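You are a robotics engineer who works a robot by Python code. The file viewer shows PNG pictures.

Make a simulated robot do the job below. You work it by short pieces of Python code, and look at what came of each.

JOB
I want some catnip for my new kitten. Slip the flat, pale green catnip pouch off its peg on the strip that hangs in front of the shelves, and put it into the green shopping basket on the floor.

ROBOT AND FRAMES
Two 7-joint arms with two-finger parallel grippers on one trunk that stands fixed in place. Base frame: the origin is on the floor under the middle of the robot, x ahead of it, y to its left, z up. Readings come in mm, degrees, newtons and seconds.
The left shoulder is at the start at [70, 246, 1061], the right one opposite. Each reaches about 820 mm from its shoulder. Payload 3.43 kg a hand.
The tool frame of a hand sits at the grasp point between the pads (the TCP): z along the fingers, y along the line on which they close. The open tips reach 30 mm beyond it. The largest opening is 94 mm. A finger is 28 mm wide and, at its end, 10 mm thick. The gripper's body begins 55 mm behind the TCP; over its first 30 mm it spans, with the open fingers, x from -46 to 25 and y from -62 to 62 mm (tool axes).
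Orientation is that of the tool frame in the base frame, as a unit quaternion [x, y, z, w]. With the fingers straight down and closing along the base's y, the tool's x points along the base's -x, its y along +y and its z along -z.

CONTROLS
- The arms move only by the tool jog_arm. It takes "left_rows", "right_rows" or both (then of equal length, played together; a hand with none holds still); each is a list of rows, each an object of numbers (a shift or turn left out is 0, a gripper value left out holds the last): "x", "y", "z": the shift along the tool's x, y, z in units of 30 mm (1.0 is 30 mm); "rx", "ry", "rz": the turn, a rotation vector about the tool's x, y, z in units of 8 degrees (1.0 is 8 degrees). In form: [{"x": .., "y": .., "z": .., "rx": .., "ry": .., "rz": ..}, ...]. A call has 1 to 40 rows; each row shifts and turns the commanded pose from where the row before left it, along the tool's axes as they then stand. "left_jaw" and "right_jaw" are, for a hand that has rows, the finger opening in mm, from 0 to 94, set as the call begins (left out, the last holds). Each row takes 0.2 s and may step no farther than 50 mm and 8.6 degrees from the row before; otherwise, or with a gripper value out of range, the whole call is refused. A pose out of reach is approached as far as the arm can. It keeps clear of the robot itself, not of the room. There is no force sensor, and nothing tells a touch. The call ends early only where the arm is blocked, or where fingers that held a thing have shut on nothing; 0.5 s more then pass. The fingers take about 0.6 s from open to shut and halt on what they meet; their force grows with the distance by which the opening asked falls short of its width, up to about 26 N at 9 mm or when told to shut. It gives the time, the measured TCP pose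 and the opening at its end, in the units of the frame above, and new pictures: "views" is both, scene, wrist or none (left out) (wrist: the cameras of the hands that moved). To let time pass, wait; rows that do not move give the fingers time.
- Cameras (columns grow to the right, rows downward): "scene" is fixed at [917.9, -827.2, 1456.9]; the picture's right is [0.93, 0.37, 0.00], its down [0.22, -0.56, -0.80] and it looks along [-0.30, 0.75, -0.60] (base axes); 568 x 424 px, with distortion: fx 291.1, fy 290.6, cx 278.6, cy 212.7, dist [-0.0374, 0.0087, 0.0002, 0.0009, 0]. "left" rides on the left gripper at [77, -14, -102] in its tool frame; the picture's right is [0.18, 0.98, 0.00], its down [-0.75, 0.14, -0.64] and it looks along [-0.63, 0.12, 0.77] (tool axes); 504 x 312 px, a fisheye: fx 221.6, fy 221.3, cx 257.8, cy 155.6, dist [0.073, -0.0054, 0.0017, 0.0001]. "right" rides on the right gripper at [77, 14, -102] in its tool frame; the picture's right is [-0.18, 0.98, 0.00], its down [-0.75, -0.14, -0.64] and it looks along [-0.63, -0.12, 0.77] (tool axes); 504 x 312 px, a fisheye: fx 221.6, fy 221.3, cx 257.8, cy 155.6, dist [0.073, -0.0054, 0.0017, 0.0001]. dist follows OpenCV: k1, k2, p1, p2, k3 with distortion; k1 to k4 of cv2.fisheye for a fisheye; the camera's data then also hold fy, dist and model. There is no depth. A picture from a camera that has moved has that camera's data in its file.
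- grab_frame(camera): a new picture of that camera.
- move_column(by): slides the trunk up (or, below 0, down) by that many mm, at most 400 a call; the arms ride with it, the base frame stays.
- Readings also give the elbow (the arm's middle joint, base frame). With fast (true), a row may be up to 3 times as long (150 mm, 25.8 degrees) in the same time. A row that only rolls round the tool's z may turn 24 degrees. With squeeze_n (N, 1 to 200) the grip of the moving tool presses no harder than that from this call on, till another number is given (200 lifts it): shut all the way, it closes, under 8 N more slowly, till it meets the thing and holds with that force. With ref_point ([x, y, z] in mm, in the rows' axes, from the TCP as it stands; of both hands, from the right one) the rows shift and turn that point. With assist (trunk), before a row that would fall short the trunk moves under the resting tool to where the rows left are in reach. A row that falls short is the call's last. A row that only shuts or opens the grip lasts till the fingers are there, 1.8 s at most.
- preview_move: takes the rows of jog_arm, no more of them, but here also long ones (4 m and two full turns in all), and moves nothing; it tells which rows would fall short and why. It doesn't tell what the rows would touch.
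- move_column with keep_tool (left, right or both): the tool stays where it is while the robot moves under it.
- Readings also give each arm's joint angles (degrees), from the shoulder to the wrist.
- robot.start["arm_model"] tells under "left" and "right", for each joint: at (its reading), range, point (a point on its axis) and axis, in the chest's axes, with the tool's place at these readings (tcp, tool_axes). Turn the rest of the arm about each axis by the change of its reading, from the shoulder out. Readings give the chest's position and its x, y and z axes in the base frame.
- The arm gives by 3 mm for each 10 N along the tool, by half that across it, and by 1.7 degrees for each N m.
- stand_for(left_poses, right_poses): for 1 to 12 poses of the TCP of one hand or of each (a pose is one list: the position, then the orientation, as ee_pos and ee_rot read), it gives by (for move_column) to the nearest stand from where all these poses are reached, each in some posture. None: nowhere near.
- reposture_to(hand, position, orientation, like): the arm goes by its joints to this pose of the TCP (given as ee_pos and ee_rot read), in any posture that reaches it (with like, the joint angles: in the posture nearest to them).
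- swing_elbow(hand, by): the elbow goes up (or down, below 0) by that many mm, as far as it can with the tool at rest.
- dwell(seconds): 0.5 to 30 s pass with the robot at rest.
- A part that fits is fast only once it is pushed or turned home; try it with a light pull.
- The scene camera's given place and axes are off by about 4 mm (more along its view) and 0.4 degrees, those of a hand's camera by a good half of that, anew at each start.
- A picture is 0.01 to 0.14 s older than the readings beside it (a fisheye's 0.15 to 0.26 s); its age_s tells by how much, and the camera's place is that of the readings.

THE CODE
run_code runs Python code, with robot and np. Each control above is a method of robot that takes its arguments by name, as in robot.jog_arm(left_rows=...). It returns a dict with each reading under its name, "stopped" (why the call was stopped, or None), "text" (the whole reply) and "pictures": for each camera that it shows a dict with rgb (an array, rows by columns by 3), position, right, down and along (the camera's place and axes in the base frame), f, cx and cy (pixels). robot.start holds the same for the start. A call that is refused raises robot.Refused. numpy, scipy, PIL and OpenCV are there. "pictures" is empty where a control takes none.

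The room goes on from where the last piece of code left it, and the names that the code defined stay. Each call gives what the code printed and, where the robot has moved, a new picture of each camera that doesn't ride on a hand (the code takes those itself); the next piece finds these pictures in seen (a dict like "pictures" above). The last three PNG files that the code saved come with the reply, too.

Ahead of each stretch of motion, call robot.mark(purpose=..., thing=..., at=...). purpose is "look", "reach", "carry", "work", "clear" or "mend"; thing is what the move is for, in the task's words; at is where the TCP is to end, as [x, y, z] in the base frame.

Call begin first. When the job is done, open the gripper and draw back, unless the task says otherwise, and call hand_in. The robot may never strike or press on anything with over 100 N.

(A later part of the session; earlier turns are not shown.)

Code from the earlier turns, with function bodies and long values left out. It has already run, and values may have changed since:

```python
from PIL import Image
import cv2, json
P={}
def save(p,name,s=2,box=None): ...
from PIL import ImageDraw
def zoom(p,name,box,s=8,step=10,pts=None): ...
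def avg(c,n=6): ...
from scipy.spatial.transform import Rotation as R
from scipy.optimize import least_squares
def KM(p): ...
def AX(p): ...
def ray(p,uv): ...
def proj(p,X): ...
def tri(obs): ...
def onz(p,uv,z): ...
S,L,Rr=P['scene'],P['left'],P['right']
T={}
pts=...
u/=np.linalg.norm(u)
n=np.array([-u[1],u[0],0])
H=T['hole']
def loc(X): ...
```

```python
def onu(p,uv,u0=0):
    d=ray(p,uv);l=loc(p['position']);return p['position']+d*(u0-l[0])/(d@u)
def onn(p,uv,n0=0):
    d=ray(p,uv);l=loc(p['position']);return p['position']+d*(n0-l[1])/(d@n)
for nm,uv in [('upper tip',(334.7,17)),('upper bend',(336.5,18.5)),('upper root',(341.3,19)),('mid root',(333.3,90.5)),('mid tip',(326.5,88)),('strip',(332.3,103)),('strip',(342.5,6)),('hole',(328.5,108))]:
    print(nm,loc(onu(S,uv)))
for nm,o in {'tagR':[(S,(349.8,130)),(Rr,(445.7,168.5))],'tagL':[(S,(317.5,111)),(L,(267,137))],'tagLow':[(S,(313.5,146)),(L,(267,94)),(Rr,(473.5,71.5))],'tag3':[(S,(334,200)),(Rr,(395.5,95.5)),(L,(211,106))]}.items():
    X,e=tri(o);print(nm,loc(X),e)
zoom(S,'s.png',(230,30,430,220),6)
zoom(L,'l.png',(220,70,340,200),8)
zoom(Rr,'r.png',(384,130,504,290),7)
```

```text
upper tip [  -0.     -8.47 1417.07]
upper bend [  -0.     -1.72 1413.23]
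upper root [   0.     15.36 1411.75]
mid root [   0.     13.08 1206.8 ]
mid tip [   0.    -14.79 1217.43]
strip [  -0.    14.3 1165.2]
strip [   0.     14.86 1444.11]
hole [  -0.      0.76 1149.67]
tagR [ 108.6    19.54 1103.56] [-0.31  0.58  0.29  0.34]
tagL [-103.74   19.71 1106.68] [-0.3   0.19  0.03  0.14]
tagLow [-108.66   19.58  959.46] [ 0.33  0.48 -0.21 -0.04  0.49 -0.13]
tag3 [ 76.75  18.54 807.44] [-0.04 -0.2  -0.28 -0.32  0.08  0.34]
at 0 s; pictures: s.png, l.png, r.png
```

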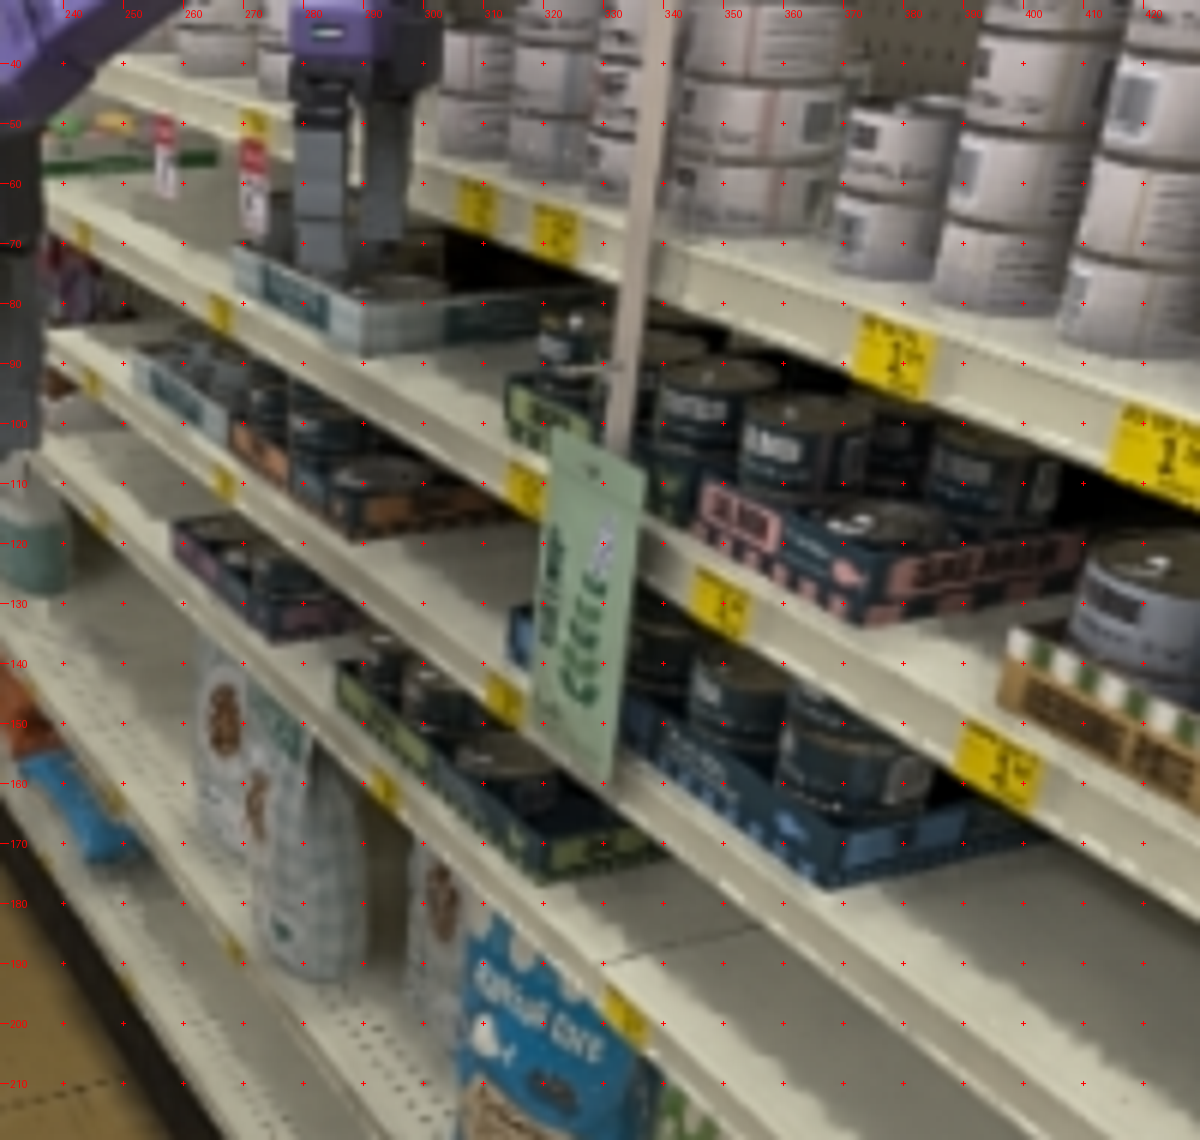

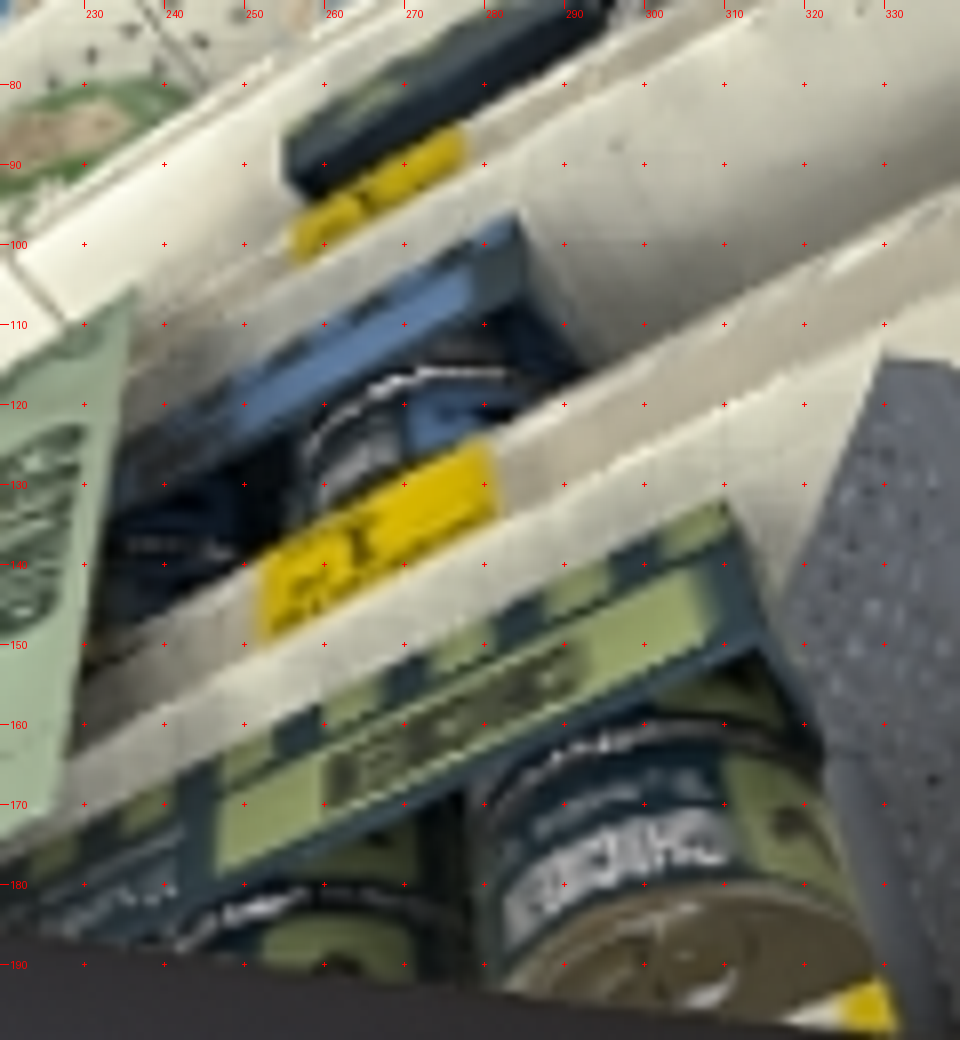

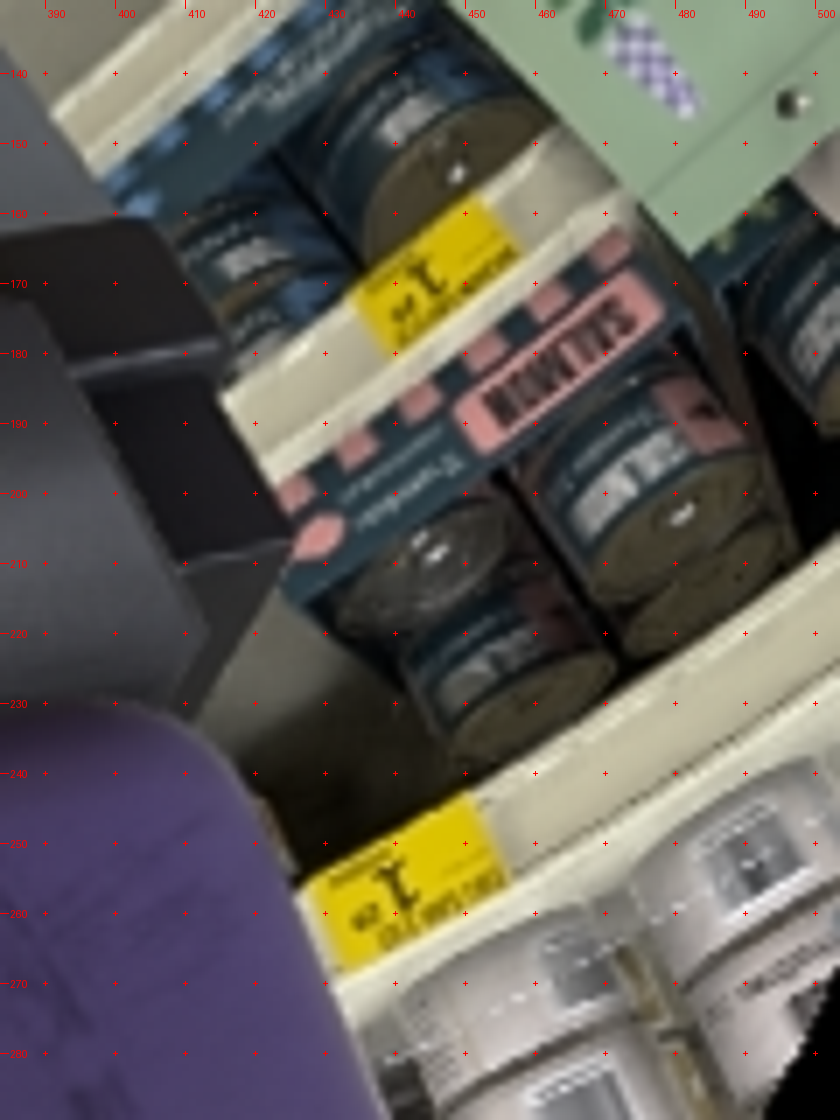

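```python
st=robot.start
Rt=R.from_quat(st['left_ee_rot']).as_matrix(); pt=np.array(st['left_ee_pos'])
def tool_plane(uv,ax,val):
    o=Rt.T@(L['position']-pt); d=Rt.T@ray(L,uv); return o+d*(val-o[ax])/d[ax]
print('cam',Rt.T@(L['position']-pt))
for nm,uv in [('plateTL',(126,173)),('plateTR',(394,204)),('plateBL',(102,219)),('plateBR',(410,246)),('purpleL',(103,236)),('purpleR',(412,256)),('purpleLb',(70,311)),('purpleRb',(431,311))]:
    print(nm,tool_plane(uv,2,-55),tool_plane(uv,0,25),tool_plane(uv,0,30))
for nm,uv in [('tipL',(189,90)),('tipR',(330,114))]: print(nm,tool_plane(uv,2,30))
# shelf lips
for nm,p,uv in [('up lip top',L,(282,133)),('up lip bot',L,(280,124)),('up lip top',L,(252,150)),('up lip bot',L,(251,139.5)),('low lip top',L,(278,90)),('low lip bot',L,(277,85)),('R up top',Rr,(458,165.5)),('R up bot',Rr,(451.5,157)),('R upper2 top',Rr,(456.5,256)),('R upper2 bot',Rr,(450,243))]:
    print(nm,loc(onn(p,uv,19.5)))
print('tray bottom-left',loc(onz(L,(284,96.5),976)), 'tray bottom',loc(onz(L,(234,124),976)),loc(onz(Rr,(468,90.5),976)),loc(onz(Rr,(437,120.5),976)))
X,e=tri([(L,(285.5,104)),(S,(314.5,130.5))]);print('tray top-left',loc(X),e)
print('upper tray',loc(onz(L,(310,132),1123)))
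zoom(S,'s.png',(150,0,320,130),8)
zoom(S,'l.png',(60,0,230,180),6)
```

```text
cam [  76.13  -14.65 -102.02]
plateTL [ 22.02 -48.84 -55.  ] [ 25.   -46.96 -57.59] [ 30.   -43.8  -61.94]
plateTR [ 22.96  49.64 -55.  ] [ 25.    47.18 -56.8 ] [ 30.    41.13 -61.22]
plateBL [-12.95 -70.51 -55.  ] [ 25.   -46.71 -75.03] [ 30.   -43.58 -77.67]
plateBR [-12.36  89.67 -55.  ] [ 25.    45.63 -74.85] [ 30.    39.73 -77.51]
purpleL [-31.53 -76.94 -55.  ] [ 25.   -44.23 -79.69] [ 30.   -41.34 -81.88]
purpleR [-26.21 104.04 -55.  ] [ 25.    44.64 -78.53] [ 30.    38.84 -80.83]
purpleLb [-787.74 -526.09  -55.  ] [ 25.   -44.92 -99.24] [ 30.   -41.96 -99.51]
purpleRb [-377.08  506.63  -55.  ] [ 25.    44.15 -96.72] [ 30.    38.4  -97.24]
tipL [ 13.82 -48.48  30.  ]
tipR [13.8  47.78 30.  ]
up lip top [-128.62   19.5  1116.84]
up lip bot [-127.57   19.5  1092.02]
up lip top [ -76.96   19.5  1118.21]
up lip bot [ -74.17   19.5  1089.57]
low lip top [-134.19   19.5   972.9 ]
low lip bot [-134.07   19.5   946.82]
R up top [  84.11   19.5  1115.85]
R up bot [  83.1    19.5  1089.68]
R upper2 top [ 181.89   19.5  1269.72]
R upper2 bot [ 181.84   19.5  1241.45]
tray bottom-left [-137.12   36.45  976.  ] tray bottom [-17.71  30.89 976.  ] [-62.53  33.51 976.  ] [ 47.76  32.58 976.  ]
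tray top-left [-137.89   33.34 1015.16] [ 0.03  0.15 -0.32  0.15]
upper tray [-163.38   35.95 1123.  ]
at 0 s; pictures: s.png, l.png
```

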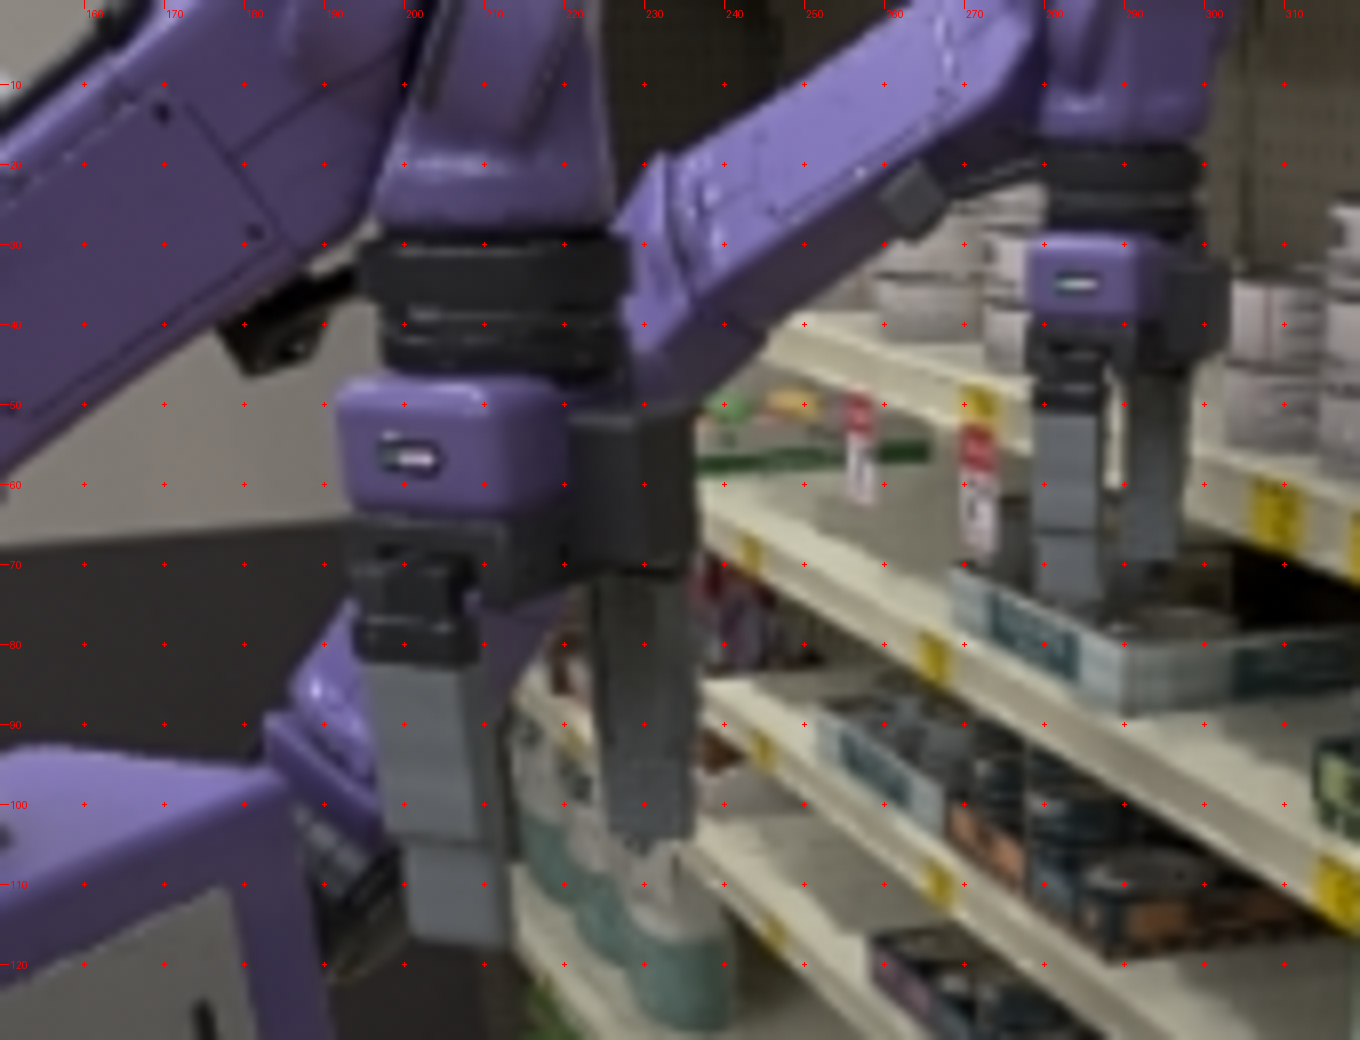

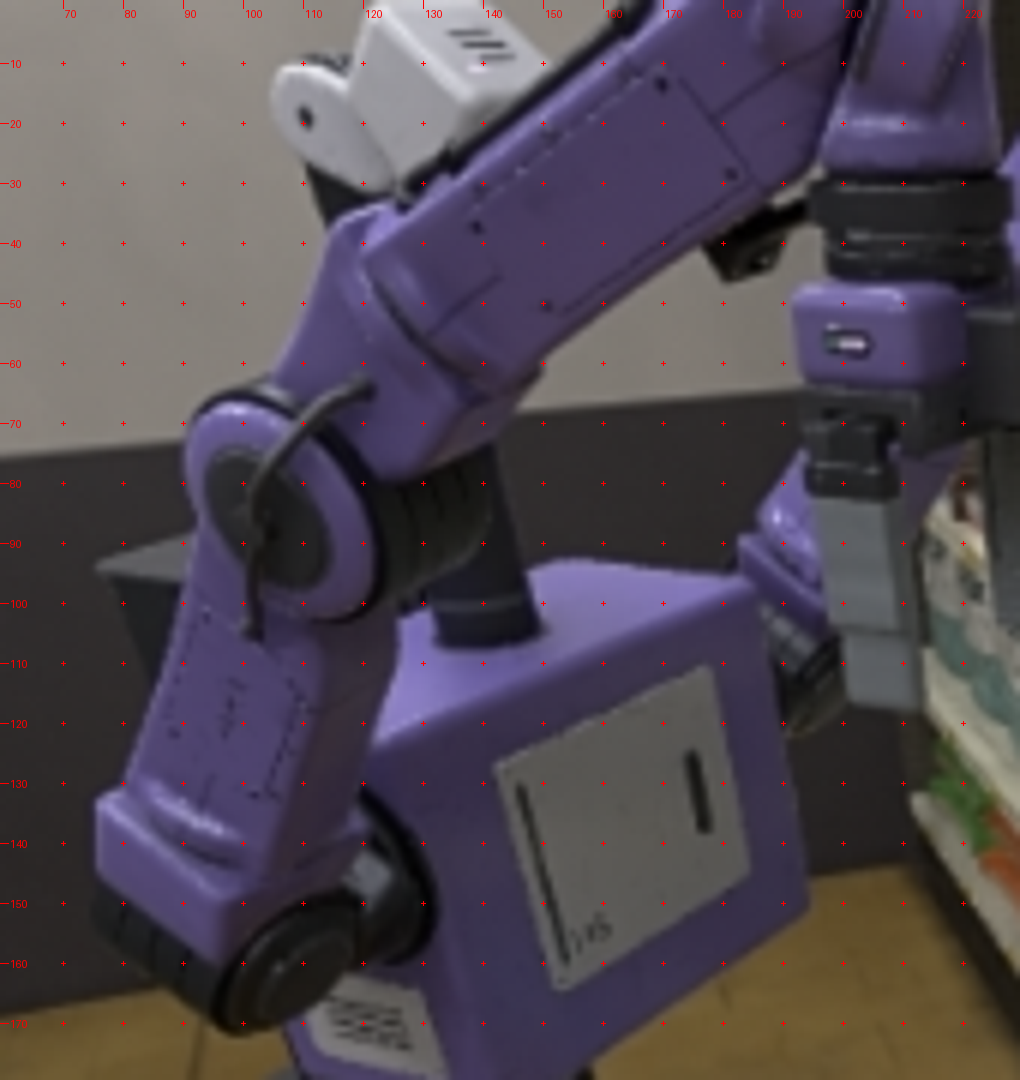

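```python
AM=robot.start['arm_model']['left']
q0=np.array(AM['at']);rng=np.array(AM['range']);AP=np.array(AM['point']);AA=np.array(AM['axis']);AA/=np.linalg.norm(AA,axis=1)[:,None]
def fk(q,cz=1060.7):
    Rm=np.eye(3);t=np.array([0.2,-0.9,cz]);ps=[];ax=[]
    for i in range(7):
        ps.append(Rm@AP[i]+t);ax.append(Rm@AA[i])
        r=R.from_rotvec(AA[i]*np.radians(q[i]-q0[i])).as_matrix()
        t=t+Rm@(AP[i]-r@AP[i]);Rm=Rm@r
    return Rm@np.array(AM['tcp'])+t,Rm@np.array(AM['tool_axes']).T,np.array(ps),np.array(ax)
up=np.array([0,0,1.]);B=np.array([u,n,up]).T
def W(l): return np.array([H[0],H[1],0])+B@np.array(l,float)
def ik(p,Rm,qs,cz=1060.7,w=0.01):
    def f(q):
        a,b,_,_=fk(q,cz)
        return np.r_[a-p,R.from_matrix(b@Rm.T).as_rotvec()*300,w*(q-qs)]
    s=least_squares(f,np.clip(qs,rng[:,0]+1,rng[:,1]-1),bounds=(rng[:,0],rng[:,1]))
    return s.x,np.linalg.norm(s.fun[:6])
def gR(th,xs=-1,pitch=0):
    z=u*np.cos(np.radians(th))+n*np.sin(np.radians(th));x=up*xs;y=np.cross(z,x)
    M=np.array([x,y,z]).T
    return M@R.from_rotvec([0,np.radians(-xs*pitch),0]).as_matrix()
rs=np.random.RandomState(0)
for xs in (-1,1):
    print('xs',xs)
    for k in range(8):
        qs=q0 if k==0 else rng[:,0]+rs.rand(7)*(rng[:,1]-rng[:,0])
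        q,e=ik(W([-50,-13,1050]),gR(16,xs),qs)
        if e<2:
            a,b,ps,ax=fk(q);print(q.round(0),'el',loc(ps[3]).round(0),'wr',loc(ps[5]).round(0),'ax6',B.T@ax[5])
a,b,ps,ax=fk(q0);print(B.T@ax[5],proj(S,ps))
print(proj(S,np.array(robot.start['arm_model']['right']['point'])+[0,0,1060.7]))
```

```text
xs -1
[121.  60.  52. 106. 144. -21. 149.] el [-554. -124. 1128.] wr [-233.  -65. 1050.] ax6 [-0.69  0.58 -0.44]
[115.  62.  58. 106. -42.  19. -48.] el [-558. -121. 1114.] wr [-233.  -65. 1050.] ax6 [-0.32 -0.69  0.64]
[133.  53.  35. 106. 138. -28. 168.] el [-539. -134. 1170.] wr [-233.  -65. 1050.] ax6 [-0.71  0.68 -0.18]
[132.  54.  36. 106. 138. -27. 167.] el [-540. -133. 1167.] wr [-233.  -65. 1050.] ax6 [-0.71  0.67 -0.2 ]
[ 98.  65.  79. 106. -22.  15. -72.] el [-563. -118. 1076.] wr [-233.  -65. 1050.] ax6 [-0.41 -0.39  0.83]
xs 1
[  43.   52.  147.  106. -125.  -26. -156.] el [-540. -141.  937.] wr [-233.  -65. 1050.] ax6 [-0.26 -0.9  -0.35]
[ 139.  -23.  -26.  106.  -56.   88. -157.] el [-280. -333. 1247.] wr [-233.  -65. 1050.] ax6 [-0.26 -0.91 -0.34]
[ 147.    4.   -7.  106.  -63.   69. -172.] el [-378. -256. 1286.] wr [-233.  -65. 1050.] ax6 [-0.24 -0.96 -0.12]
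[-0.84 -0.21  0.5 ] [[180.72 113.59]
 [190.31 108.93]
 [197.91  92.34]
 [222.22  52.84]
 [240.05  32.14]
 [290.2   -1.34]
 [289.83  18.95]]
[[116.37 145.14]
 [ 99.67 153.43]
 [101.67 133.6 ]
 [118.24  81.95]
 [135.94  51.07]
 [207.87  -2.57]
 [211.49  30.18]]
at 0 s; pictures: none, as the robot has not moved
```

```python
from scipy.spatial.transform import Slerp
def ease(N,a=0.25):
    t=(np.arange(N)+.5)/N; v=np.minimum(1,np.minimum(t,1-t)/a+0.1); s=np.cumsum(v); return s/s[-1]
def bez(cp,s):
    cp=[np.array(c,float) for c in cp]
    while len(cp)>1: cp=[a*(1-s)+b*s for a,b in zip(cp[:-1],cp[1:])]
    return cp[0]
def path(cp,R0,R1,N,a=0.25):
    sl=Slerp([0,1],R.from_matrix([R0,R1]))
    return [(bez(cp,s),sl(min(s,1)).as_matrix()) for s in ease(N,a)]
def rows_of(p,Rm,poses):
    out=[]
    for p1,R1 in poses:
        d=Rm.T@(p1-p)/30; r=np.degrees(R.from_matrix(Rm.T@R1).as_rotvec())/8
        out.append(dict(zip(['x','y','z','rx','ry','rz'],map(float,np.r_[d,r])))); p,Rm=p1,R1
    print('rows',len(out),'max step',max(np.linalg.norm([r['x'],r['y'],r['z']]) for r in out)*30,max(np.linalg.norm([r['rx'],r['ry'],r['rz']]) for r in out)*8)
    return out
def cur(r): return np.array(r['left_ee_pos']),R.from_quat(r['left_ee_rot']).as_matrix()
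th=15;RG=gR(th)
def online(d,off=0,z=1042): return W([-d*np.cos(np.radians(th)),1-d*np.sin(np.radians(th))+off,z])
pre=online(118,-20)
p0,R0=cur(st)
poses=path([p0,W([-160,-130,1130]),pre],R0,RG,16)
rows=rows_of(p0,R0,poses)
q=q0.copy()
for p,Rm in poses:
    q,e=ik(p,Rm,q,w=0.05);a,b,ps,ax=fk(q);print(q.round(0),round(e,1),'el',loc(ps[3]).round(0),'wr',loc(ps[5]).round(0),'cam',loc(p+Rm@[77,-14,-102]).round(0),B.T@ax[5])
print(robot.preview_move(left_rows=rows)['text'])
for ut,nt,zt,ph in [(150,-215,105,70),(130,-215,105,70),(170,-215,100,60),(120,-215,110,80)]:
    Rm=gR(0,-1)
    z=u*np.cos(np.radians(ph))-up*np.sin(np.radians(ph))
    for x in (n,-n):
        Rm=np.array([x,np.cross(z,x),z]).T
        print(ut,ph,robot.stand_for(left_poses=[list(W([ut,nt,zt]))+list(R.from_matrix(Rm).as_quat())])['text'])
```

```text
rows 16 max step 20.925255827770187 7.311622744957248
[150.  11.  30.  41.  95. 147. 131.] 0.1 el [-401. -254. 1295.] wr [-162.  -83. 1456.] cam [-205. -145. 1366.] [-0.88 -0.05  0.48]
[153.  17.  36.  51.  99. 135. 145.] 0.1 el [-432. -247. 1301.] wr [-172.  -91. 1445.] cam [-211. -151. 1351.] [-0.88  0.16  0.44]
[156.  24.  42.  64. 102. 122. 158.] 0.0 el [-468. -236. 1300.] wr [-187. -104. 1428.] cam [-220. -158. 1328.] [-0.85  0.34  0.4 ]
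[158.  32.  46.  77. 102. 108. 170.] 0.0 el [-505. -222. 1290.] wr [-206. -119. 1402.] cam [-230. -166. 1297.] [-0.78  0.49  0.38]
[170.  27.  27.  87. 125.  85. 172.] 2.3 el [-525. -264. 1316.] wr [-224. -129. 1374.] cam [-238. -171. 1263.] [-0.78  0.52  0.34]
[170.  30.  26.  91. 127.  75. 172.] 23.1 el [-535. -256. 1310.] wr [-231. -121. 1352.] cam [-245. -173. 1230.] [-0.77  0.56  0.29]
[170.  33.  25.  95. 130.  64. 172.] 39.5 el [-546. -246. 1302.] wr [-239. -112. 1323.] cam [-249. -173. 1196.] [-0.76  0.6   0.24]
[170.  36.  22. 100. 134.  50. 172.] 50.5 el [-555. -238. 1294.] wr [-247. -104. 1288.] cam [-252. -170. 1162.] [-0.75  0.63  0.18]
[170.  37.  18. 106. 141.  33. 172.] 54.6 el [-559. -234. 1290.] wr [-254. -102. 1244.] cam [-251. -164. 1129.] [-0.76  0.65  0.11]
[170.  36.  13. 113. 149.  13. 172.] 49.9 el [-559. -233. 1290.] wr [-261. -110. 1195.] cam [-249. -156. 1096.] [-0.77  0.64  0.05]
[170.  38.  10. 120. 164.  -5. 161.] 35.0 el [-566. -227. 1283.] wr [-276. -123. 1151.] cam [-244. -145. 1064.] [-0.82  0.56 -0.15]
[170.  46.   9. 125. 164. -14. 156.] 13.1 el [-590. -209. 1257.] wr [-293. -127. 1124.] cam [-236. -132. 1033.] [-0.8   0.54 -0.26]
[166.  55.  10. 126. 157. -20. 154.] 0.0 el [-607. -185. 1220.] wr [-302. -122. 1095.] cam [-227. -116. 1004.] [-0.76  0.56 -0.32]
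[158.  61.  15. 124. 148. -24. 156.] 0.0 el [-611. -165. 1185.] wr [-301. -111. 1068.] cam [-218. -103.  984.] [-0.73  0.6  -0.33]
[152.  65.  19. 122. 140. -26. 159.] 0.0 el [-610. -155. 1165.] wr [-299. -103. 1050.] cam [-212.  -94.  971.] [-0.7   0.64 -0.3 ]
[148.  66.  21. 121. 137. -27. 161.] 0.0 el [-609. -151. 1157.] wr [-298.  -99. 1042.] cam [-209.  -89.  965.] [-0.7   0.66 -0.28]
left hand would fall short: row 8, 9, 10, 11, 12, 13, 14, 15, 16 (row 8: joint 3, 7 at its end (1 is at the shoulder); short by 5.0 mm and 2.0 degrees; another posture of the arm reaches the last pose; with assist the robot looks for a place from which the rows are in reach)
150 70 by: None
150 70 by: None
130 70 by: None
130 70 by: None
170 60 by: None
170 60 by: None
120 80 by: None
120 80 by: None
at 0 s; pictures: scene
```

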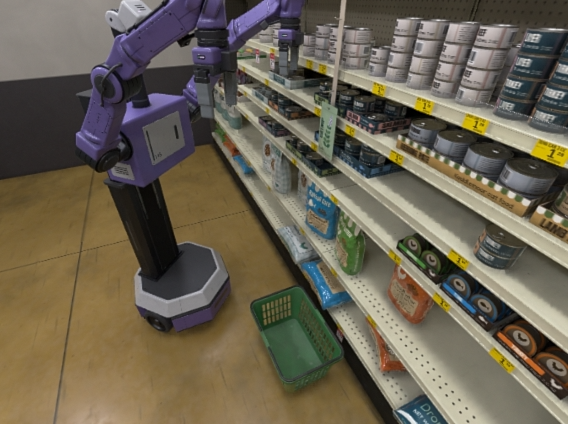

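```python
pv=robot.preview_move(left_rows=rows);print({k:v for k,v in pv.items() if k!='pictures'})
for zz in (500,400,300,200,100):
    print(zz,robot.stand_for(left_poses=[[500,240,zz,0,1,0,0]])['text'])
for like in ([147,4,-7,106,-63,69,8],[140,-10,-15,120,-60,75,15],[150,20,0,120,-70,50,8]):
    qp,e=ik(pre,RG,np.array(like,float),w=0.05);print(qp,e)
    for s in np.linspace(0,1,9):
        q=q0+(qp-q0)*s;a,b,ps,ax=fk(q)
        print(q.round(0),'tcp',loc(a).round(0),'el',loc(ps[3]).round(0),'wr',loc(ps[5]).round(0),'cam',loc(a+b@[77,-14,-102]).round(0),'z',B.T@b[:,2])
for ut,nt,zt,ph in [(150,-215,105,70),(130,-215,105,70),(170,-215,100,60),(120,-215,110,80)]:
    z=u*np.cos(np.radians(ph))-up*np.sin(np.radians(ph));x=n
    Rm=np.array([x,np.cross(z,x),z]).T
    q,e=ik(W([ut,nt,zt]),Rm,np.array([90,-20,0,40,60,70,0.]),cz=420,w=0.02);a,b,ps,ax=fk(q,420)
    print(ut,ph,q.round(0),e,'el',loc(ps[3]).round(0),'wr',loc(ps[5]).round(0))
```

```text
{'stopped': None, 'text': 'left hand would fall short: row 8, 9, 10, 11, 12, 13, 14, 15, 16 (row 8: joint 3, 7 at its end (1 is at the shoulder); short by 5.0 mm and 2.0 degrees; another posture of the arm reaches the last pose; with assist the robot looks for a place from which the rows are in reach)', 'left hand would fall short': 'row 8, 9, 10, 11, 12, 13, 14, 15, 16 (row 8: joint 3, 7 at its end (1 is at the shoulder); short by 5.0 mm and 2.0 degrees; another posture of the arm reaches the last pose; with assist the robot looks for a place from which the rows are in reach)'}
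500 by: -200.0
400 by: -300.0
300 by: -400.0
200 by: -500.0
100 by: -600.0
[154.81   7.28 -10.66 121.3  -69.32  77.02   0.33] 0.01825725325073616
[147.   7.  25.  34.  92. 157. 121.] tcp [-157.  -79. 1272.] el [-383. -258. 1290.] wr [-157.  -79. 1462.] cam [-202. -143. 1374.] z [ 0. -0. -1.]
[148.   7.  20.  45.  71. 147. 106.] tcp [-213.   -9. 1248.] el [-387. -259. 1292.] wr [-136.  -70. 1410.] cam [-229.  -95. 1343.] z [-0.41  0.32 -0.86]
[149.   7.  16.  56.  51. 137.  91.] tcp [-260.   42. 1266.] el [-391. -259. 1294.] wr [-126.  -61. 1354.] cam [-244.  -55. 1348.] z [-0.7   0.54 -0.46]
[150.   7.  11.  67.  31. 127.  75.] tcp [-271.   73. 1304.] el [-395. -260. 1296.] wr [-130.  -53. 1295.] cam [-224.  -31. 1362.] z [-0.75  0.67  0.05]
[151.   7.   7.  78.  11. 117.  60.] tcp [-242.   84. 1330.] el [-399. -261. 1298.] wr [-146.  -49. 1236.] cam [-173.  -23. 1347.] z [-0.51  0.7   0.5 ]
[152.   7.   3.  89.  -9. 107.  45.] tcp [-186.   78. 1318.] el [-403. -262. 1301.] wr [-173.  -50. 1179.] cam [-121.  -27. 1282.] z [-0.07  0.68  0.73]
[153.   7.  -2. 100. -29.  97.  30.] tcp [-130.   55. 1258.] el [-407. -264. 1303.] wr [-208.  -58. 1127.] cam [-103.  -41. 1176.] z [0.41 0.6  0.69]
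[154.   7.  -6. 110. -49.  87.  15.] tcp [-101.   13. 1158.] el [-412. -265. 1305.] wr [-251.  -74. 1080.] cam [-136.  -63. 1059.] z [0.79 0.46 0.41]
[155.   7. -11. 121. -69.  77.   0.] tcp [-114.  -50. 1042.] el [-416. -266. 1308.] wr [-297.  -99. 1042.] cam [-209.  -89.  965.] z [ 0.97  0.26 -0.  ]
[151.35  -6.87 -16.89 121.3  -67.7   88.46   5.81] 0.019643293522241728
[147.   7.  25.  34.  92. 157. 121.] tcp [-157.  -79. 1272.] el [-383. -258. 1290.] wr [-157.  -79. 1462.] cam [-202. -143. 1374.] z [ 0. -0. -1.]
[148.   6.  19.  45.  72. 148. 106.] tcp [-205.  -18. 1244.] el [-379. -263. 1291.] wr [-124.  -78. 1405.] cam [-217. -104. 1339.] z [-0.43  0.31 -0.85]
[148.   4.  14.  56.  52. 140.  92.] tcp [-245.   26. 1261.] el [-376. -269. 1292.] wr [-106.  -74. 1343.] cam [-224.  -73. 1339.] z [-0.73  0.53 -0.44]
[149.   2.   9.  67.  32. 131.  78.] tcp [-251.   51. 1298.] el [-372. -274. 1294.] wr [-106.  -70. 1280.] cam [-200.  -56. 1349.] z [-0.77  0.63  0.1 ]
[149.   0.   4.  78.  12. 123.  63.] tcp [-220.   56. 1325.] el [-369. -280. 1295.] wr [-121.  -66. 1218.] cam [-150.  -52. 1331.] z [-0.52  0.64  0.56]
[150.  -2.  -1.  89.  -8. 114.  49.] tcp [-164.   47. 1314.] el [-366. -286. 1296.] wr [-151.  -66. 1162.] cam [-101.  -55. 1268.] z [-0.07  0.59  0.8 ]
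[150.  -3.  -7. 100. -28. 106.  35.] tcp [-112.   27. 1255.] el [-363. -292. 1298.] wr [-193.  -69. 1112.] cam [ -88.  -62. 1165.] z [0.43 0.51 0.75]
[151.  -5. -12. 110. -48.  97.  20.] tcp [ -90.   -5. 1156.] el [-361. -298. 1299.] wr [-243.  -80. 1072.] cam [-127.  -73. 1054.] z [0.8  0.4  0.44]
[151.  -7. -17. 121. -68.  88.   6.] tcp [-114.  -50. 1042.] el [-358. -305. 1300.] wr [-297.  -99. 1042.] cam [-209.  -89.  965.] z [ 0.97  0.26 -0.  ]
[157.13  25.23  -3.54 121.3  -69.71  61.93  -6.54] 0.02188524780164107
[147.   7.  25.  34.  92. 157. 121.] tcp [-157.  -79. 1272.] el [-383. -258. 1290.] wr [-157.  -79. 1462.] cam [-202. -143. 1374.] z [ 0. -0. -1.]
[149.  10.  21.  45.  71. 145. 105.] tcp [-223.    2. 1250.] el [-396. -252. 1292.] wr [-150.  -59. 1414.] cam [-243.  -82. 1345.] z [-0.39  0.32 -0.87]
[150.  12.  18.  56.  51. 133.  89.] tcp [-279.   63. 1267.] el [-409. -247. 1293.] wr [-151.  -42. 1361.] cam [-268.  -31. 1354.] z [-0.67  0.55 -0.5 ]
[151.  14.  14.  67.  31. 121.  73.] tcp [-297.  103. 1301.] el [-422. -242. 1294.] wr [-161.  -30. 1305.] cam [-254.    3. 1370.] z [-0.71  0.7  -0.02]
[152.  16.  10.  78.  11. 109.  57.] tcp [-271.  123. 1323.] el [-435. -237. 1295.] wr [-179.  -25. 1247.] cam [-203.   18. 1354.] z [-0.49  0.78  0.4 ]
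[154.  19.   7.  89.  -9.  97.  41.] tcp [-215.  120. 1307.] el [-448. -232. 1294.] wr [-202.  -29. 1190.] cam [-148.   12. 1286.] z [-0.07  0.78  0.62]
[155.  21.   3. 100. -29.  86.  25.] tcp [-154.   91. 1247.] el [-462. -228. 1294.] wr [-231.  -42. 1135.] cam [-125.  -13. 1177.] z [0.41 0.7  0.59]
[156.  23.  -0. 110. -50.  74.   9.] tcp [-115.   34. 1150.] el [-475. -224. 1292.] wr [-264.  -66. 1085.] cam [-150.  -50. 1059.] z [0.78 0.52 0.34]
[157.  25.  -4. 121. -70.  62.  -7.] tcp [-114.  -50. 1042.] el [-488. -221. 1290.] wr [-297.  -99. 1042.] cam [-209.  -89.  965.] z [ 0.97  0.26 -0.  ]
150 70 [ 85. -15.  53.  25. 108.  60.  65.] 0.017593573410944828 el [-230. -282.  378.] wr [  85. -215.  284.]
130 70 [ 90.  -7.  54.  42. 105.  54.  75.] 0.01887252587203517 el [-247. -245.  404.] wr [  65. -215.  284.]
170 60 [ 84. -12.  57.  31. 107.  45.  71.] 0.020131365851827725 el [-238. -267.  374.] wr [  75. -215.  265.]
120 80 [ 87. -15.  50.  27. 107.  72.  62.] 0.015715607345091184 el [-229. -281.  389.] wr [  87. -215.  297.]
at 0 s; pictures: scene
```

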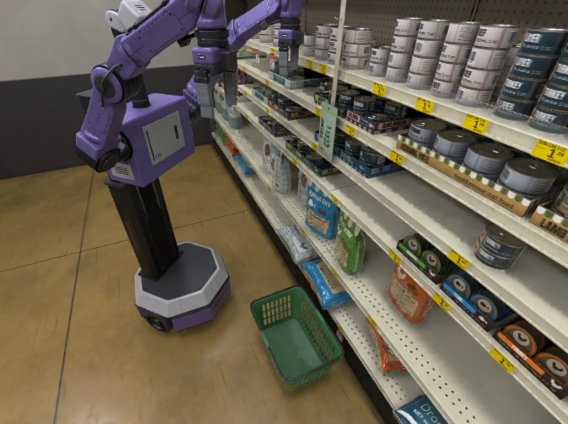

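```python
RU=gR(th,1)
for like in ([150,20,10,120,145,-60,0],[150,40,15,120,140,-45,0],[140,55,30,120,135,-30,-10]):
    qp,e=ik(pre,RU,np.array(like,float),w=0.05);print(qp,e)
    for s in np.linspace(0,1,9):
        q=q0+(qp-q0)*s;a,b,ps,ax=fk(q)
        print(q.round(0),'tcp',loc(a).round(0),'el',loc(ps[3]).round(0),'wr',loc(ps[5]).round(0),'cam',loc(a+b@[77,-14,-102]).round(0),'z',B.T@b[:,2])
def pR(ph,x,yaw=0):
    z=u*np.cos(np.radians(ph))-up*np.sin(np.radians(ph))
    return R.from_rotvec(up*np.radians(yaw)).as_matrix()@np.array([x,np.cross(z,x),z]).T
for ut,nt,zt,ph in [(150,-215,105,70),(130,-215,105,70),(170,-215,100,60),(120,-215,110,80),(130,-215,150,70)]:
    Rm=pR(ph,n)
    ps=path([p0,W([-100,-250,1100]),W([ut,nt,zt+636])],R0,Rm,20)
    print(ut,ph,robot.preview_move(left_rows=rows_of(p0,R0,ps))['text'])
```

```text
[157.42  34.4    0.23 121.29 139.56 -54.06  18.2 ] 0.030811968173140355
[147.   7.  25.  34.  92. 157. 121.] tcp [-157.  -79. 1272.] el [-383. -258. 1290.] wr [-157.  -79. 1462.] cam [-202. -143. 1374.] z [ 0. -0. -1.]
[149.  11.  21.  45.  98. 130. 108.] tcp [-178.  -10. 1231.] el [-400. -249. 1291.] wr [-157.  -53. 1415.] cam [-237.  -67. 1330.] z [-0.11  0.22 -0.97]
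[150.  14.  18.  56. 104. 104.  95.] tcp [-180.   48. 1191.] el [-417. -240. 1292.] wr [-164.  -32. 1363.] cam [-249.    8. 1292.] z [-0.08  0.42 -0.9 ]
[151.  18.  15.  67. 110.  78.  82.] tcp [-166.   87. 1148.] el [-435. -232. 1291.] wr [-177.  -18. 1307.] cam [-237.   68. 1254.] z [ 0.06  0.55 -0.83]
[152.  21.  12.  78. 116.  51.  69.] tcp [-143.  101. 1105.] el [-452. -224. 1289.] wr [-195.  -13. 1249.] cam [-212.   99. 1214.] z [ 0.27  0.6  -0.75]
[154.  24.   9.  89. 122.  25.  57.] tcp [-119.   89. 1068.] el [-470. -218. 1286.] wr [-218.  -18. 1191.] cam [-186.   95. 1178.] z [ 0.52  0.56 -0.65]
[155.  28.   6. 100. 128.  -1.  44.] tcp [-103.   55. 1043.] el [-488. -211. 1282.] wr [-243.  -34. 1135.] cam [-175.   61. 1150.] z [ 0.74  0.47 -0.49]
[156.  31.   3. 110. 134. -28.  31.] tcp [-100.    6. 1035.] el [-505. -205. 1277.] wr [-270.  -61. 1085.] cam [-184.    5. 1131.] z [ 0.9   0.36 -0.27]
[157.  34.   0. 121. 140. -54.  18.] tcp [-114.  -50. 1042.] el [-522. -200. 1270.] wr [-297.  -99. 1042.] cam [-216.  -62. 1119.] z [0.97 0.26 0.  ]
[156.35  47.78   6.68 121.29 135.42 -42.52   4.7 ] 0.019593181927233718
[147.   7.  25.  34.  92. 157. 121.] tcp [-157.  -79. 1272.] el [-383. -258. 1290.] wr [-157.  -79. 1462.] cam [-202. -143. 1374.] z [ 0. -0. -1.]
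[149.  12.  22.  45.  97. 132. 106.] tcp [-184.   -8. 1229.] el [-406. -243. 1290.] wr [-166.  -44. 1415.] cam [-245.  -61. 1329.] z [-0.09  0.19 -0.98]
[150.  17.  20.  56. 103. 107.  92.] tcp [-193.   50. 1184.] el [-429. -230. 1288.] wr [-180.  -17. 1361.] cam [-264.   19. 1287.] z [-0.07  0.35 -0.93]
[151.  23.  18.  67. 108.  82.  77.] tcp [-185.   89. 1137.] el [-453. -217. 1284.] wr [-198.    0. 1304.] cam [-257.   82. 1243.] z [ 0.06  0.47 -0.88]
[152.  28.  16.  78. 113.  57.  63.] tcp [-165.  103. 1090.] el [-476. -206. 1277.] wr [-217.    5. 1245.] cam [-231.  113. 1200.] z [ 0.27  0.52 -0.81]
[153.  33.  13.  89. 119.  32.  48.] tcp [-140.   91. 1053.] el [-499. -196. 1268.] wr [-238.   -3. 1186.] cam [-203.  108. 1163.] z [ 0.52  0.49 -0.7 ]
[154.  38.  11. 100. 124.   7.  34.] tcp [-118.   56. 1030.] el [-522. -188. 1257.] wr [-258.  -23. 1131.] cam [-186.   70. 1139.] z [ 0.74  0.42 -0.53]
[155.  43.   9. 110. 130. -18.  19.] tcp [-107.    7. 1027.] el [-544. -180. 1245.] wr [-278.  -56. 1082.] cam [-190.    9. 1125.] z [ 0.9   0.33 -0.29]
[156.  48.   7. 121. 135. -43.   5.] tcp [-114.  -50. 1042.] el [-566. -175. 1230.] wr [-297.  -99. 1042.] cam [-216.  -62. 1119.] z [0.97 0.26 0.  ]
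[149.74  63.92  19.31 121.28 135.91 -28.66 -16.07] 0.025814013002579635
[147.   7.  25.  34.  92. 157. 121.] tcp [-157.  -79. 1272.] el [-383. -258. 1290.] wr [-157.  -79. 1462.] cam [-202. -143. 1374.] z [ 0. -0. -1.]
[148.  14.  24.  45.  97. 134. 104.] tcp [-186.   -8. 1221.] el [-411. -235. 1286.] wr [-174.  -32. 1409.] cam [-251.  -53. 1323.] z [-0.07  0.12 -0.99]
[148.  21.  23.  56. 103. 110.  86.] tcp [-198.   46. 1166.] el [-439. -215. 1279.] wr [-193.    2. 1350.] cam [-273.   33. 1270.] z [-0.03  0.24 -0.97]
[148.  29.  23.  67. 108.  87.  69.] tcp [-192.   80. 1109.] el [-469. -197. 1267.] wr [-213.   20. 1288.] cam [-265.   96. 1214.] z [ 0.11  0.32 -0.94]
[149.  36.  22.  78. 114.  64.  52.] tcp [-173.   88. 1059.] el [-498. -182. 1253.] wr [-233.   23. 1227.] cam [-236.  123. 1165.] z [ 0.32  0.34 -0.88]
[149.  43.  21.  89. 119.  41.  35.] tcp [-146.   73. 1023.] el [-527. -169. 1235.] wr [-251.   11. 1168.] cam [-205.  112. 1130.] z [ 0.55  0.33 -0.77]
[149.  50.  21. 100. 125.  18.  18.] tcp [-122.   40. 1008.] el [-554. -161. 1214.] wr [-268.  -15. 1116.] cam [-186.   70. 1115.] z [ 0.77  0.29 -0.57]
[149.  57.  20. 110. 130.  -5.   1.] tcp [-109.   -4. 1015.] el [-581. -155. 1190.] wr [-283.  -52. 1073.] cam [-191.    8. 1114.] z [ 0.92  0.25 -0.31]
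[150.  64.  19. 121. 136. -29. -16.] tcp [-114.  -50. 1042.] el [-606. -153. 1164.] wr [-297.  -99. 1042.] cam [-216.  -62. 1119.] z [0.97 0.26 0.  ]
rows 20 max step 49.53250534809032 8.453013166992612
150 70 every row is in reach
rows 20 max step 48.39431857439711 8.453013166992612
130 70 every row is in reach
rows 20 max step 51.16221105102789 8.50908779745622
170 60 every row is in reach
rows 20 max step 47.39650863100189 8.419255175539831
120 80 every row is in reach
rows 20 max step 44.42223532122774 8.453013166992612
130 70 every row is in reach
at 0 s; pictures: scene
```

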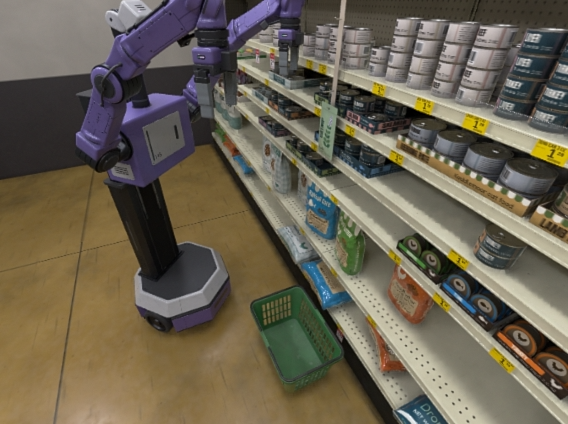

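```python
def jac(q,cz):
    a,b,ps,ax=fk(q,cz)
    return a,b,np.vstack([np.cross(ax,a-ps).T/1000,ax.T])
def track(q,poses,cz=1060.7,show=2):
    q=q.copy()
    for i,(p,Rm) in enumerate(poses):
        for it in range(150):
            a,b,J=jac(q,cz);e=np.r_[(p-a)/1000,R.from_matrix(Rm@b.T).as_rotvec()]
            if np.linalg.norm(e)<2e-4:break
            for _ in range(3):
                dq=np.degrees(J.T@np.linalg.solve(J@J.T+1e-4*np.eye(6),e))
                bad=((q>=rng[:,1]-1)&(dq>0))|((q<=rng[:,0]+1)&(dq<0))
                if not bad.any():break
                J[:,bad]=0
            dq*=min(1,3/np.abs(dq).max());q=np.clip(q+dq,rng[:,0]+1,rng[:,1]-1)
        a,b,ps,ax=fk(q,cz)
        if show and (i%show==show-1 or i==len(poses)-1): print(i+1,q.round(0),round(np.linalg.norm(e)*1000,1),'el',loc(ps[3]).round(0),'wr',loc(ps[5]).round(0),'cam',loc(a+b@[77,-14,-102]).round(0))
    return q
print('A')
ps=path([p0,W([-150,-190,1150]),pre],R0,RU,25);track(q0,ps)
print(robot.preview_move(left_rows=rows_of(p0,R0,ps))['text'])
for dz in (100,200,300,400):
    print('B',dz)
    ps=path([p0,(p0+pre+up*dz)/2-n*30,pre+up*dz],R0,RG,16);track(q0,ps,show=4)
    print(robot.preview_move(left_rows=rows_of(p0,R0,ps))['text'])
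```

```text
A
2 [149.  10.  28.  39.  95. 152. 130.] 0.0 el [-396. -253. 1292.] wr [-162.  -75. 1455.] cam [-201. -145. 1369.]
4 [150.  17.  35.  48. 102. 143. 150.] 0.1 el [-424. -239. 1293.] wr [-174.  -69. 1439.] cam [-200. -151. 1358.]
6 [157.  19.  25.  60. 129. 125. 171.] 0.0 el [-454. -247. 1305.] wr [-195.  -60. 1408.] cam [-199. -156. 1341.]
8 [163.   9.   0.  68. 163. 117. 171.] 18.3 el [-445. -288. 1325.] wr [-226.  -39. 1378.] cam [-205. -144. 1329.]
10 [156.  16.  -4.  55. 163. 128. 171.] 112.4 el [-449. -242. 1301.] wr [-278.   36. 1380.] cam [-237.  -71. 1352.]
12 [123.  20.  -6.   3. 163. 159. 171.] 180.3 el [-388. -158. 1184.] wr [-280.  103. 1366.] cam [-219.    3. 1360.]
14 [121.  31.  -6.   3. 163. 163. 171.] 262.6 el [-437. -133. 1162.] wr [-385.  158. 1321.] cam [-309.   70. 1338.]
16 [114.  44.   1.   3. 163. 163. 171.] 348.3 el [-487. -115. 1118.] wr [-494.  203. 1227.] cam [-408.  132. 1265.]
code11:16: RuntimeWarning: divide by zero encountered in scalar divide
  dq*=min(1,3/np.abs(dq).max());q=np.clip(q+dq,rng[:,0]+1,rng[:,1]-1)
18 [102.  56.  13.   3. 163. 163. 171.] 431.2 el [-535. -112. 1066.] wr [-601.  213. 1115.] cam [-510.  164. 1172.]
20 [ 79.  65.  36.   3. 163. 163. 171.] 508.5 el [-578. -127. 1010.] wr [-696.  187.  993.] cam [-606.  164. 1065.]
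22 [ 52.  68.  62.   3. 163. 163. 171.] 563.3 el [-604. -148.  967.] wr [-755.  144.  899.] cam [-670.  142.  980.]
24 [ 36.  67.  79.   3. 163. 163. 171.] 593.4 el [-616. -164.  943.] wr [-783.  111.  846.] cam [-701.  120.  931.]
25 [ 36.  68.  80.   3. 163. 163. 171.] 599.8 el [-619. -164.  948.] wr [-791.  110.  857.] cam [-710.  119.  942.]
rows 25 max step 15.100179954960712 7.974773895780669
left hand would fall short: row 8, 9, 10, 11, 12, 13, 14, 15, 16, 17, 18, 19, 20, 21, 22, 23, 24 (row 8: joint 5, 7 at its end (1 is at the shoulder); short by 3.0 mm and 2.0 degrees; another posture of the arm reaches the last pose; with assist the robot looks for a place from which the rows are in reach)
B 100
4 [156.  27.  45.  67. 103. 113. 163.] 0.0 el [-482. -230. 1296.] wr [-198. -108. 1429.] cam [-222. -155. 1323.]
8 [169.  29.  23.  88. 136.  56. 171.] 43.6 el [-530. -254. 1309.] wr [-235.  -98. 1350.] cam [-216. -118. 1236.]
12 [169.  40.  16. 110. 148.   2. 171.] 41.3 el [-569. -221. 1277.] wr [-264.  -96. 1211.] cam [-199.  -95. 1113.]
16 [162.  64.  23. 119. 156. -13. 144.] 0.0 el [-623. -170. 1182.] wr [-298.  -99. 1142.] cam [-209.  -89. 1065.]
rows 16 max step 11.701519559060298 7.311622744957248
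left hand would fall short: row 10, 11, 12, 13, 14, 15 (row 10: joint 3, 7 at its end (1 is at the shoulder); short by 11.0 mm and 7.0 degrees; another posture of the arm reaches the last pose; with assist the robot looks for a place from which the rows are in reach)
B 200
4 [156.  25.  44.  61. 103. 117. 159.] 0.0 el [-471. -237. 1301.] wr [-198. -108. 1448.] cam [-222. -155. 1342.]
8 [169.  32.  31.  82. 127.  68. 171.] 27.8 el [-539. -249. 1305.] wr [-248. -111. 1402.] cam [-229. -130. 1288.]
12 [169.  43.  26.  97. 139.  22. 171.] 47.0 el [-575. -219. 1273.] wr [-269.  -84. 1306.] cam [-204.  -83. 1208.]
16 [169.  54.  25. 109. 137.  -2. 171.] 12.6 el [-608. -196. 1233.] wr [-290.  -89. 1241.] cam [-201.  -80. 1164.]
rows 16 max step 6.683659386064065 7.311622744957248
left hand would fall short: row 11, 12, 13, 14 (row 11: joint 3, 7 at its end (1 is at the shoulder); short by 4.0 mm and 5.0 degrees; another posture of the arm reaches the last pose; with assist the robot looks for a place from which the rows are in reach)
B 300
4 [156.  22.  43.  56. 102. 121. 154.] 0.0 el [-459. -244. 1304.] wr [-198. -108. 1466.] cam [-222. -155. 1361.]
8 [169.  33.  38.  78. 121.  76. 171.] 4.3 el [-540. -250. 1305.] wr [-258. -130. 1443.] cam [-238. -149. 1328.]
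12 [169.  43.  37.  87. 130.  39. 171.] 29.4 el [-574. -223. 1277.] wr [-285.  -97. 1393.] cam [-220.  -96. 1295.]
16 [169.  51.  36.  97. 133.  15. 171.] 4.5 el [-599. -205. 1249.] wr [-296.  -95. 1343.] cam [-207.  -86. 1266.]
rows 16 max step 8.274064080431474 7.311622744957248
left hand would fall short: row 13 (row 13: joint 3, 7 at its end (1 is at the shoulder); short by 3.0 mm and 4.0 degrees; another posture of the arm reaches the last pose; with assist the robot looks for a place from which the rows are in reach)
B 400
4 [155.  18.  41.  49. 101. 126. 149.] 0.0 el [-444. -251. 1306.] wr [-198. -108. 1485.] cam [-222. -155. 1380.]
8 [160.  33.  54.  66. 106.  91. 168.] 0.0 el [-515. -230. 1296.] wr [-259. -133. 1490.] cam [-239. -152. 1376.]
12 [167.  40.  46.  76. 124.  52. 171.] 0.0 el [-559. -230. 1288.] wr [-294. -123. 1464.] cam [-229. -121. 1366.]
16 [161.  45.  54.  78. 127.  33. 168.] 0.0 el [-562. -203. 1264.] wr [-298.  -99. 1442.] cam [-209.  -89. 1365.]
rows 16 max step 14.54784107021665 7.311622744957248
every row is in reach
at 0 s; pictures: scene
```

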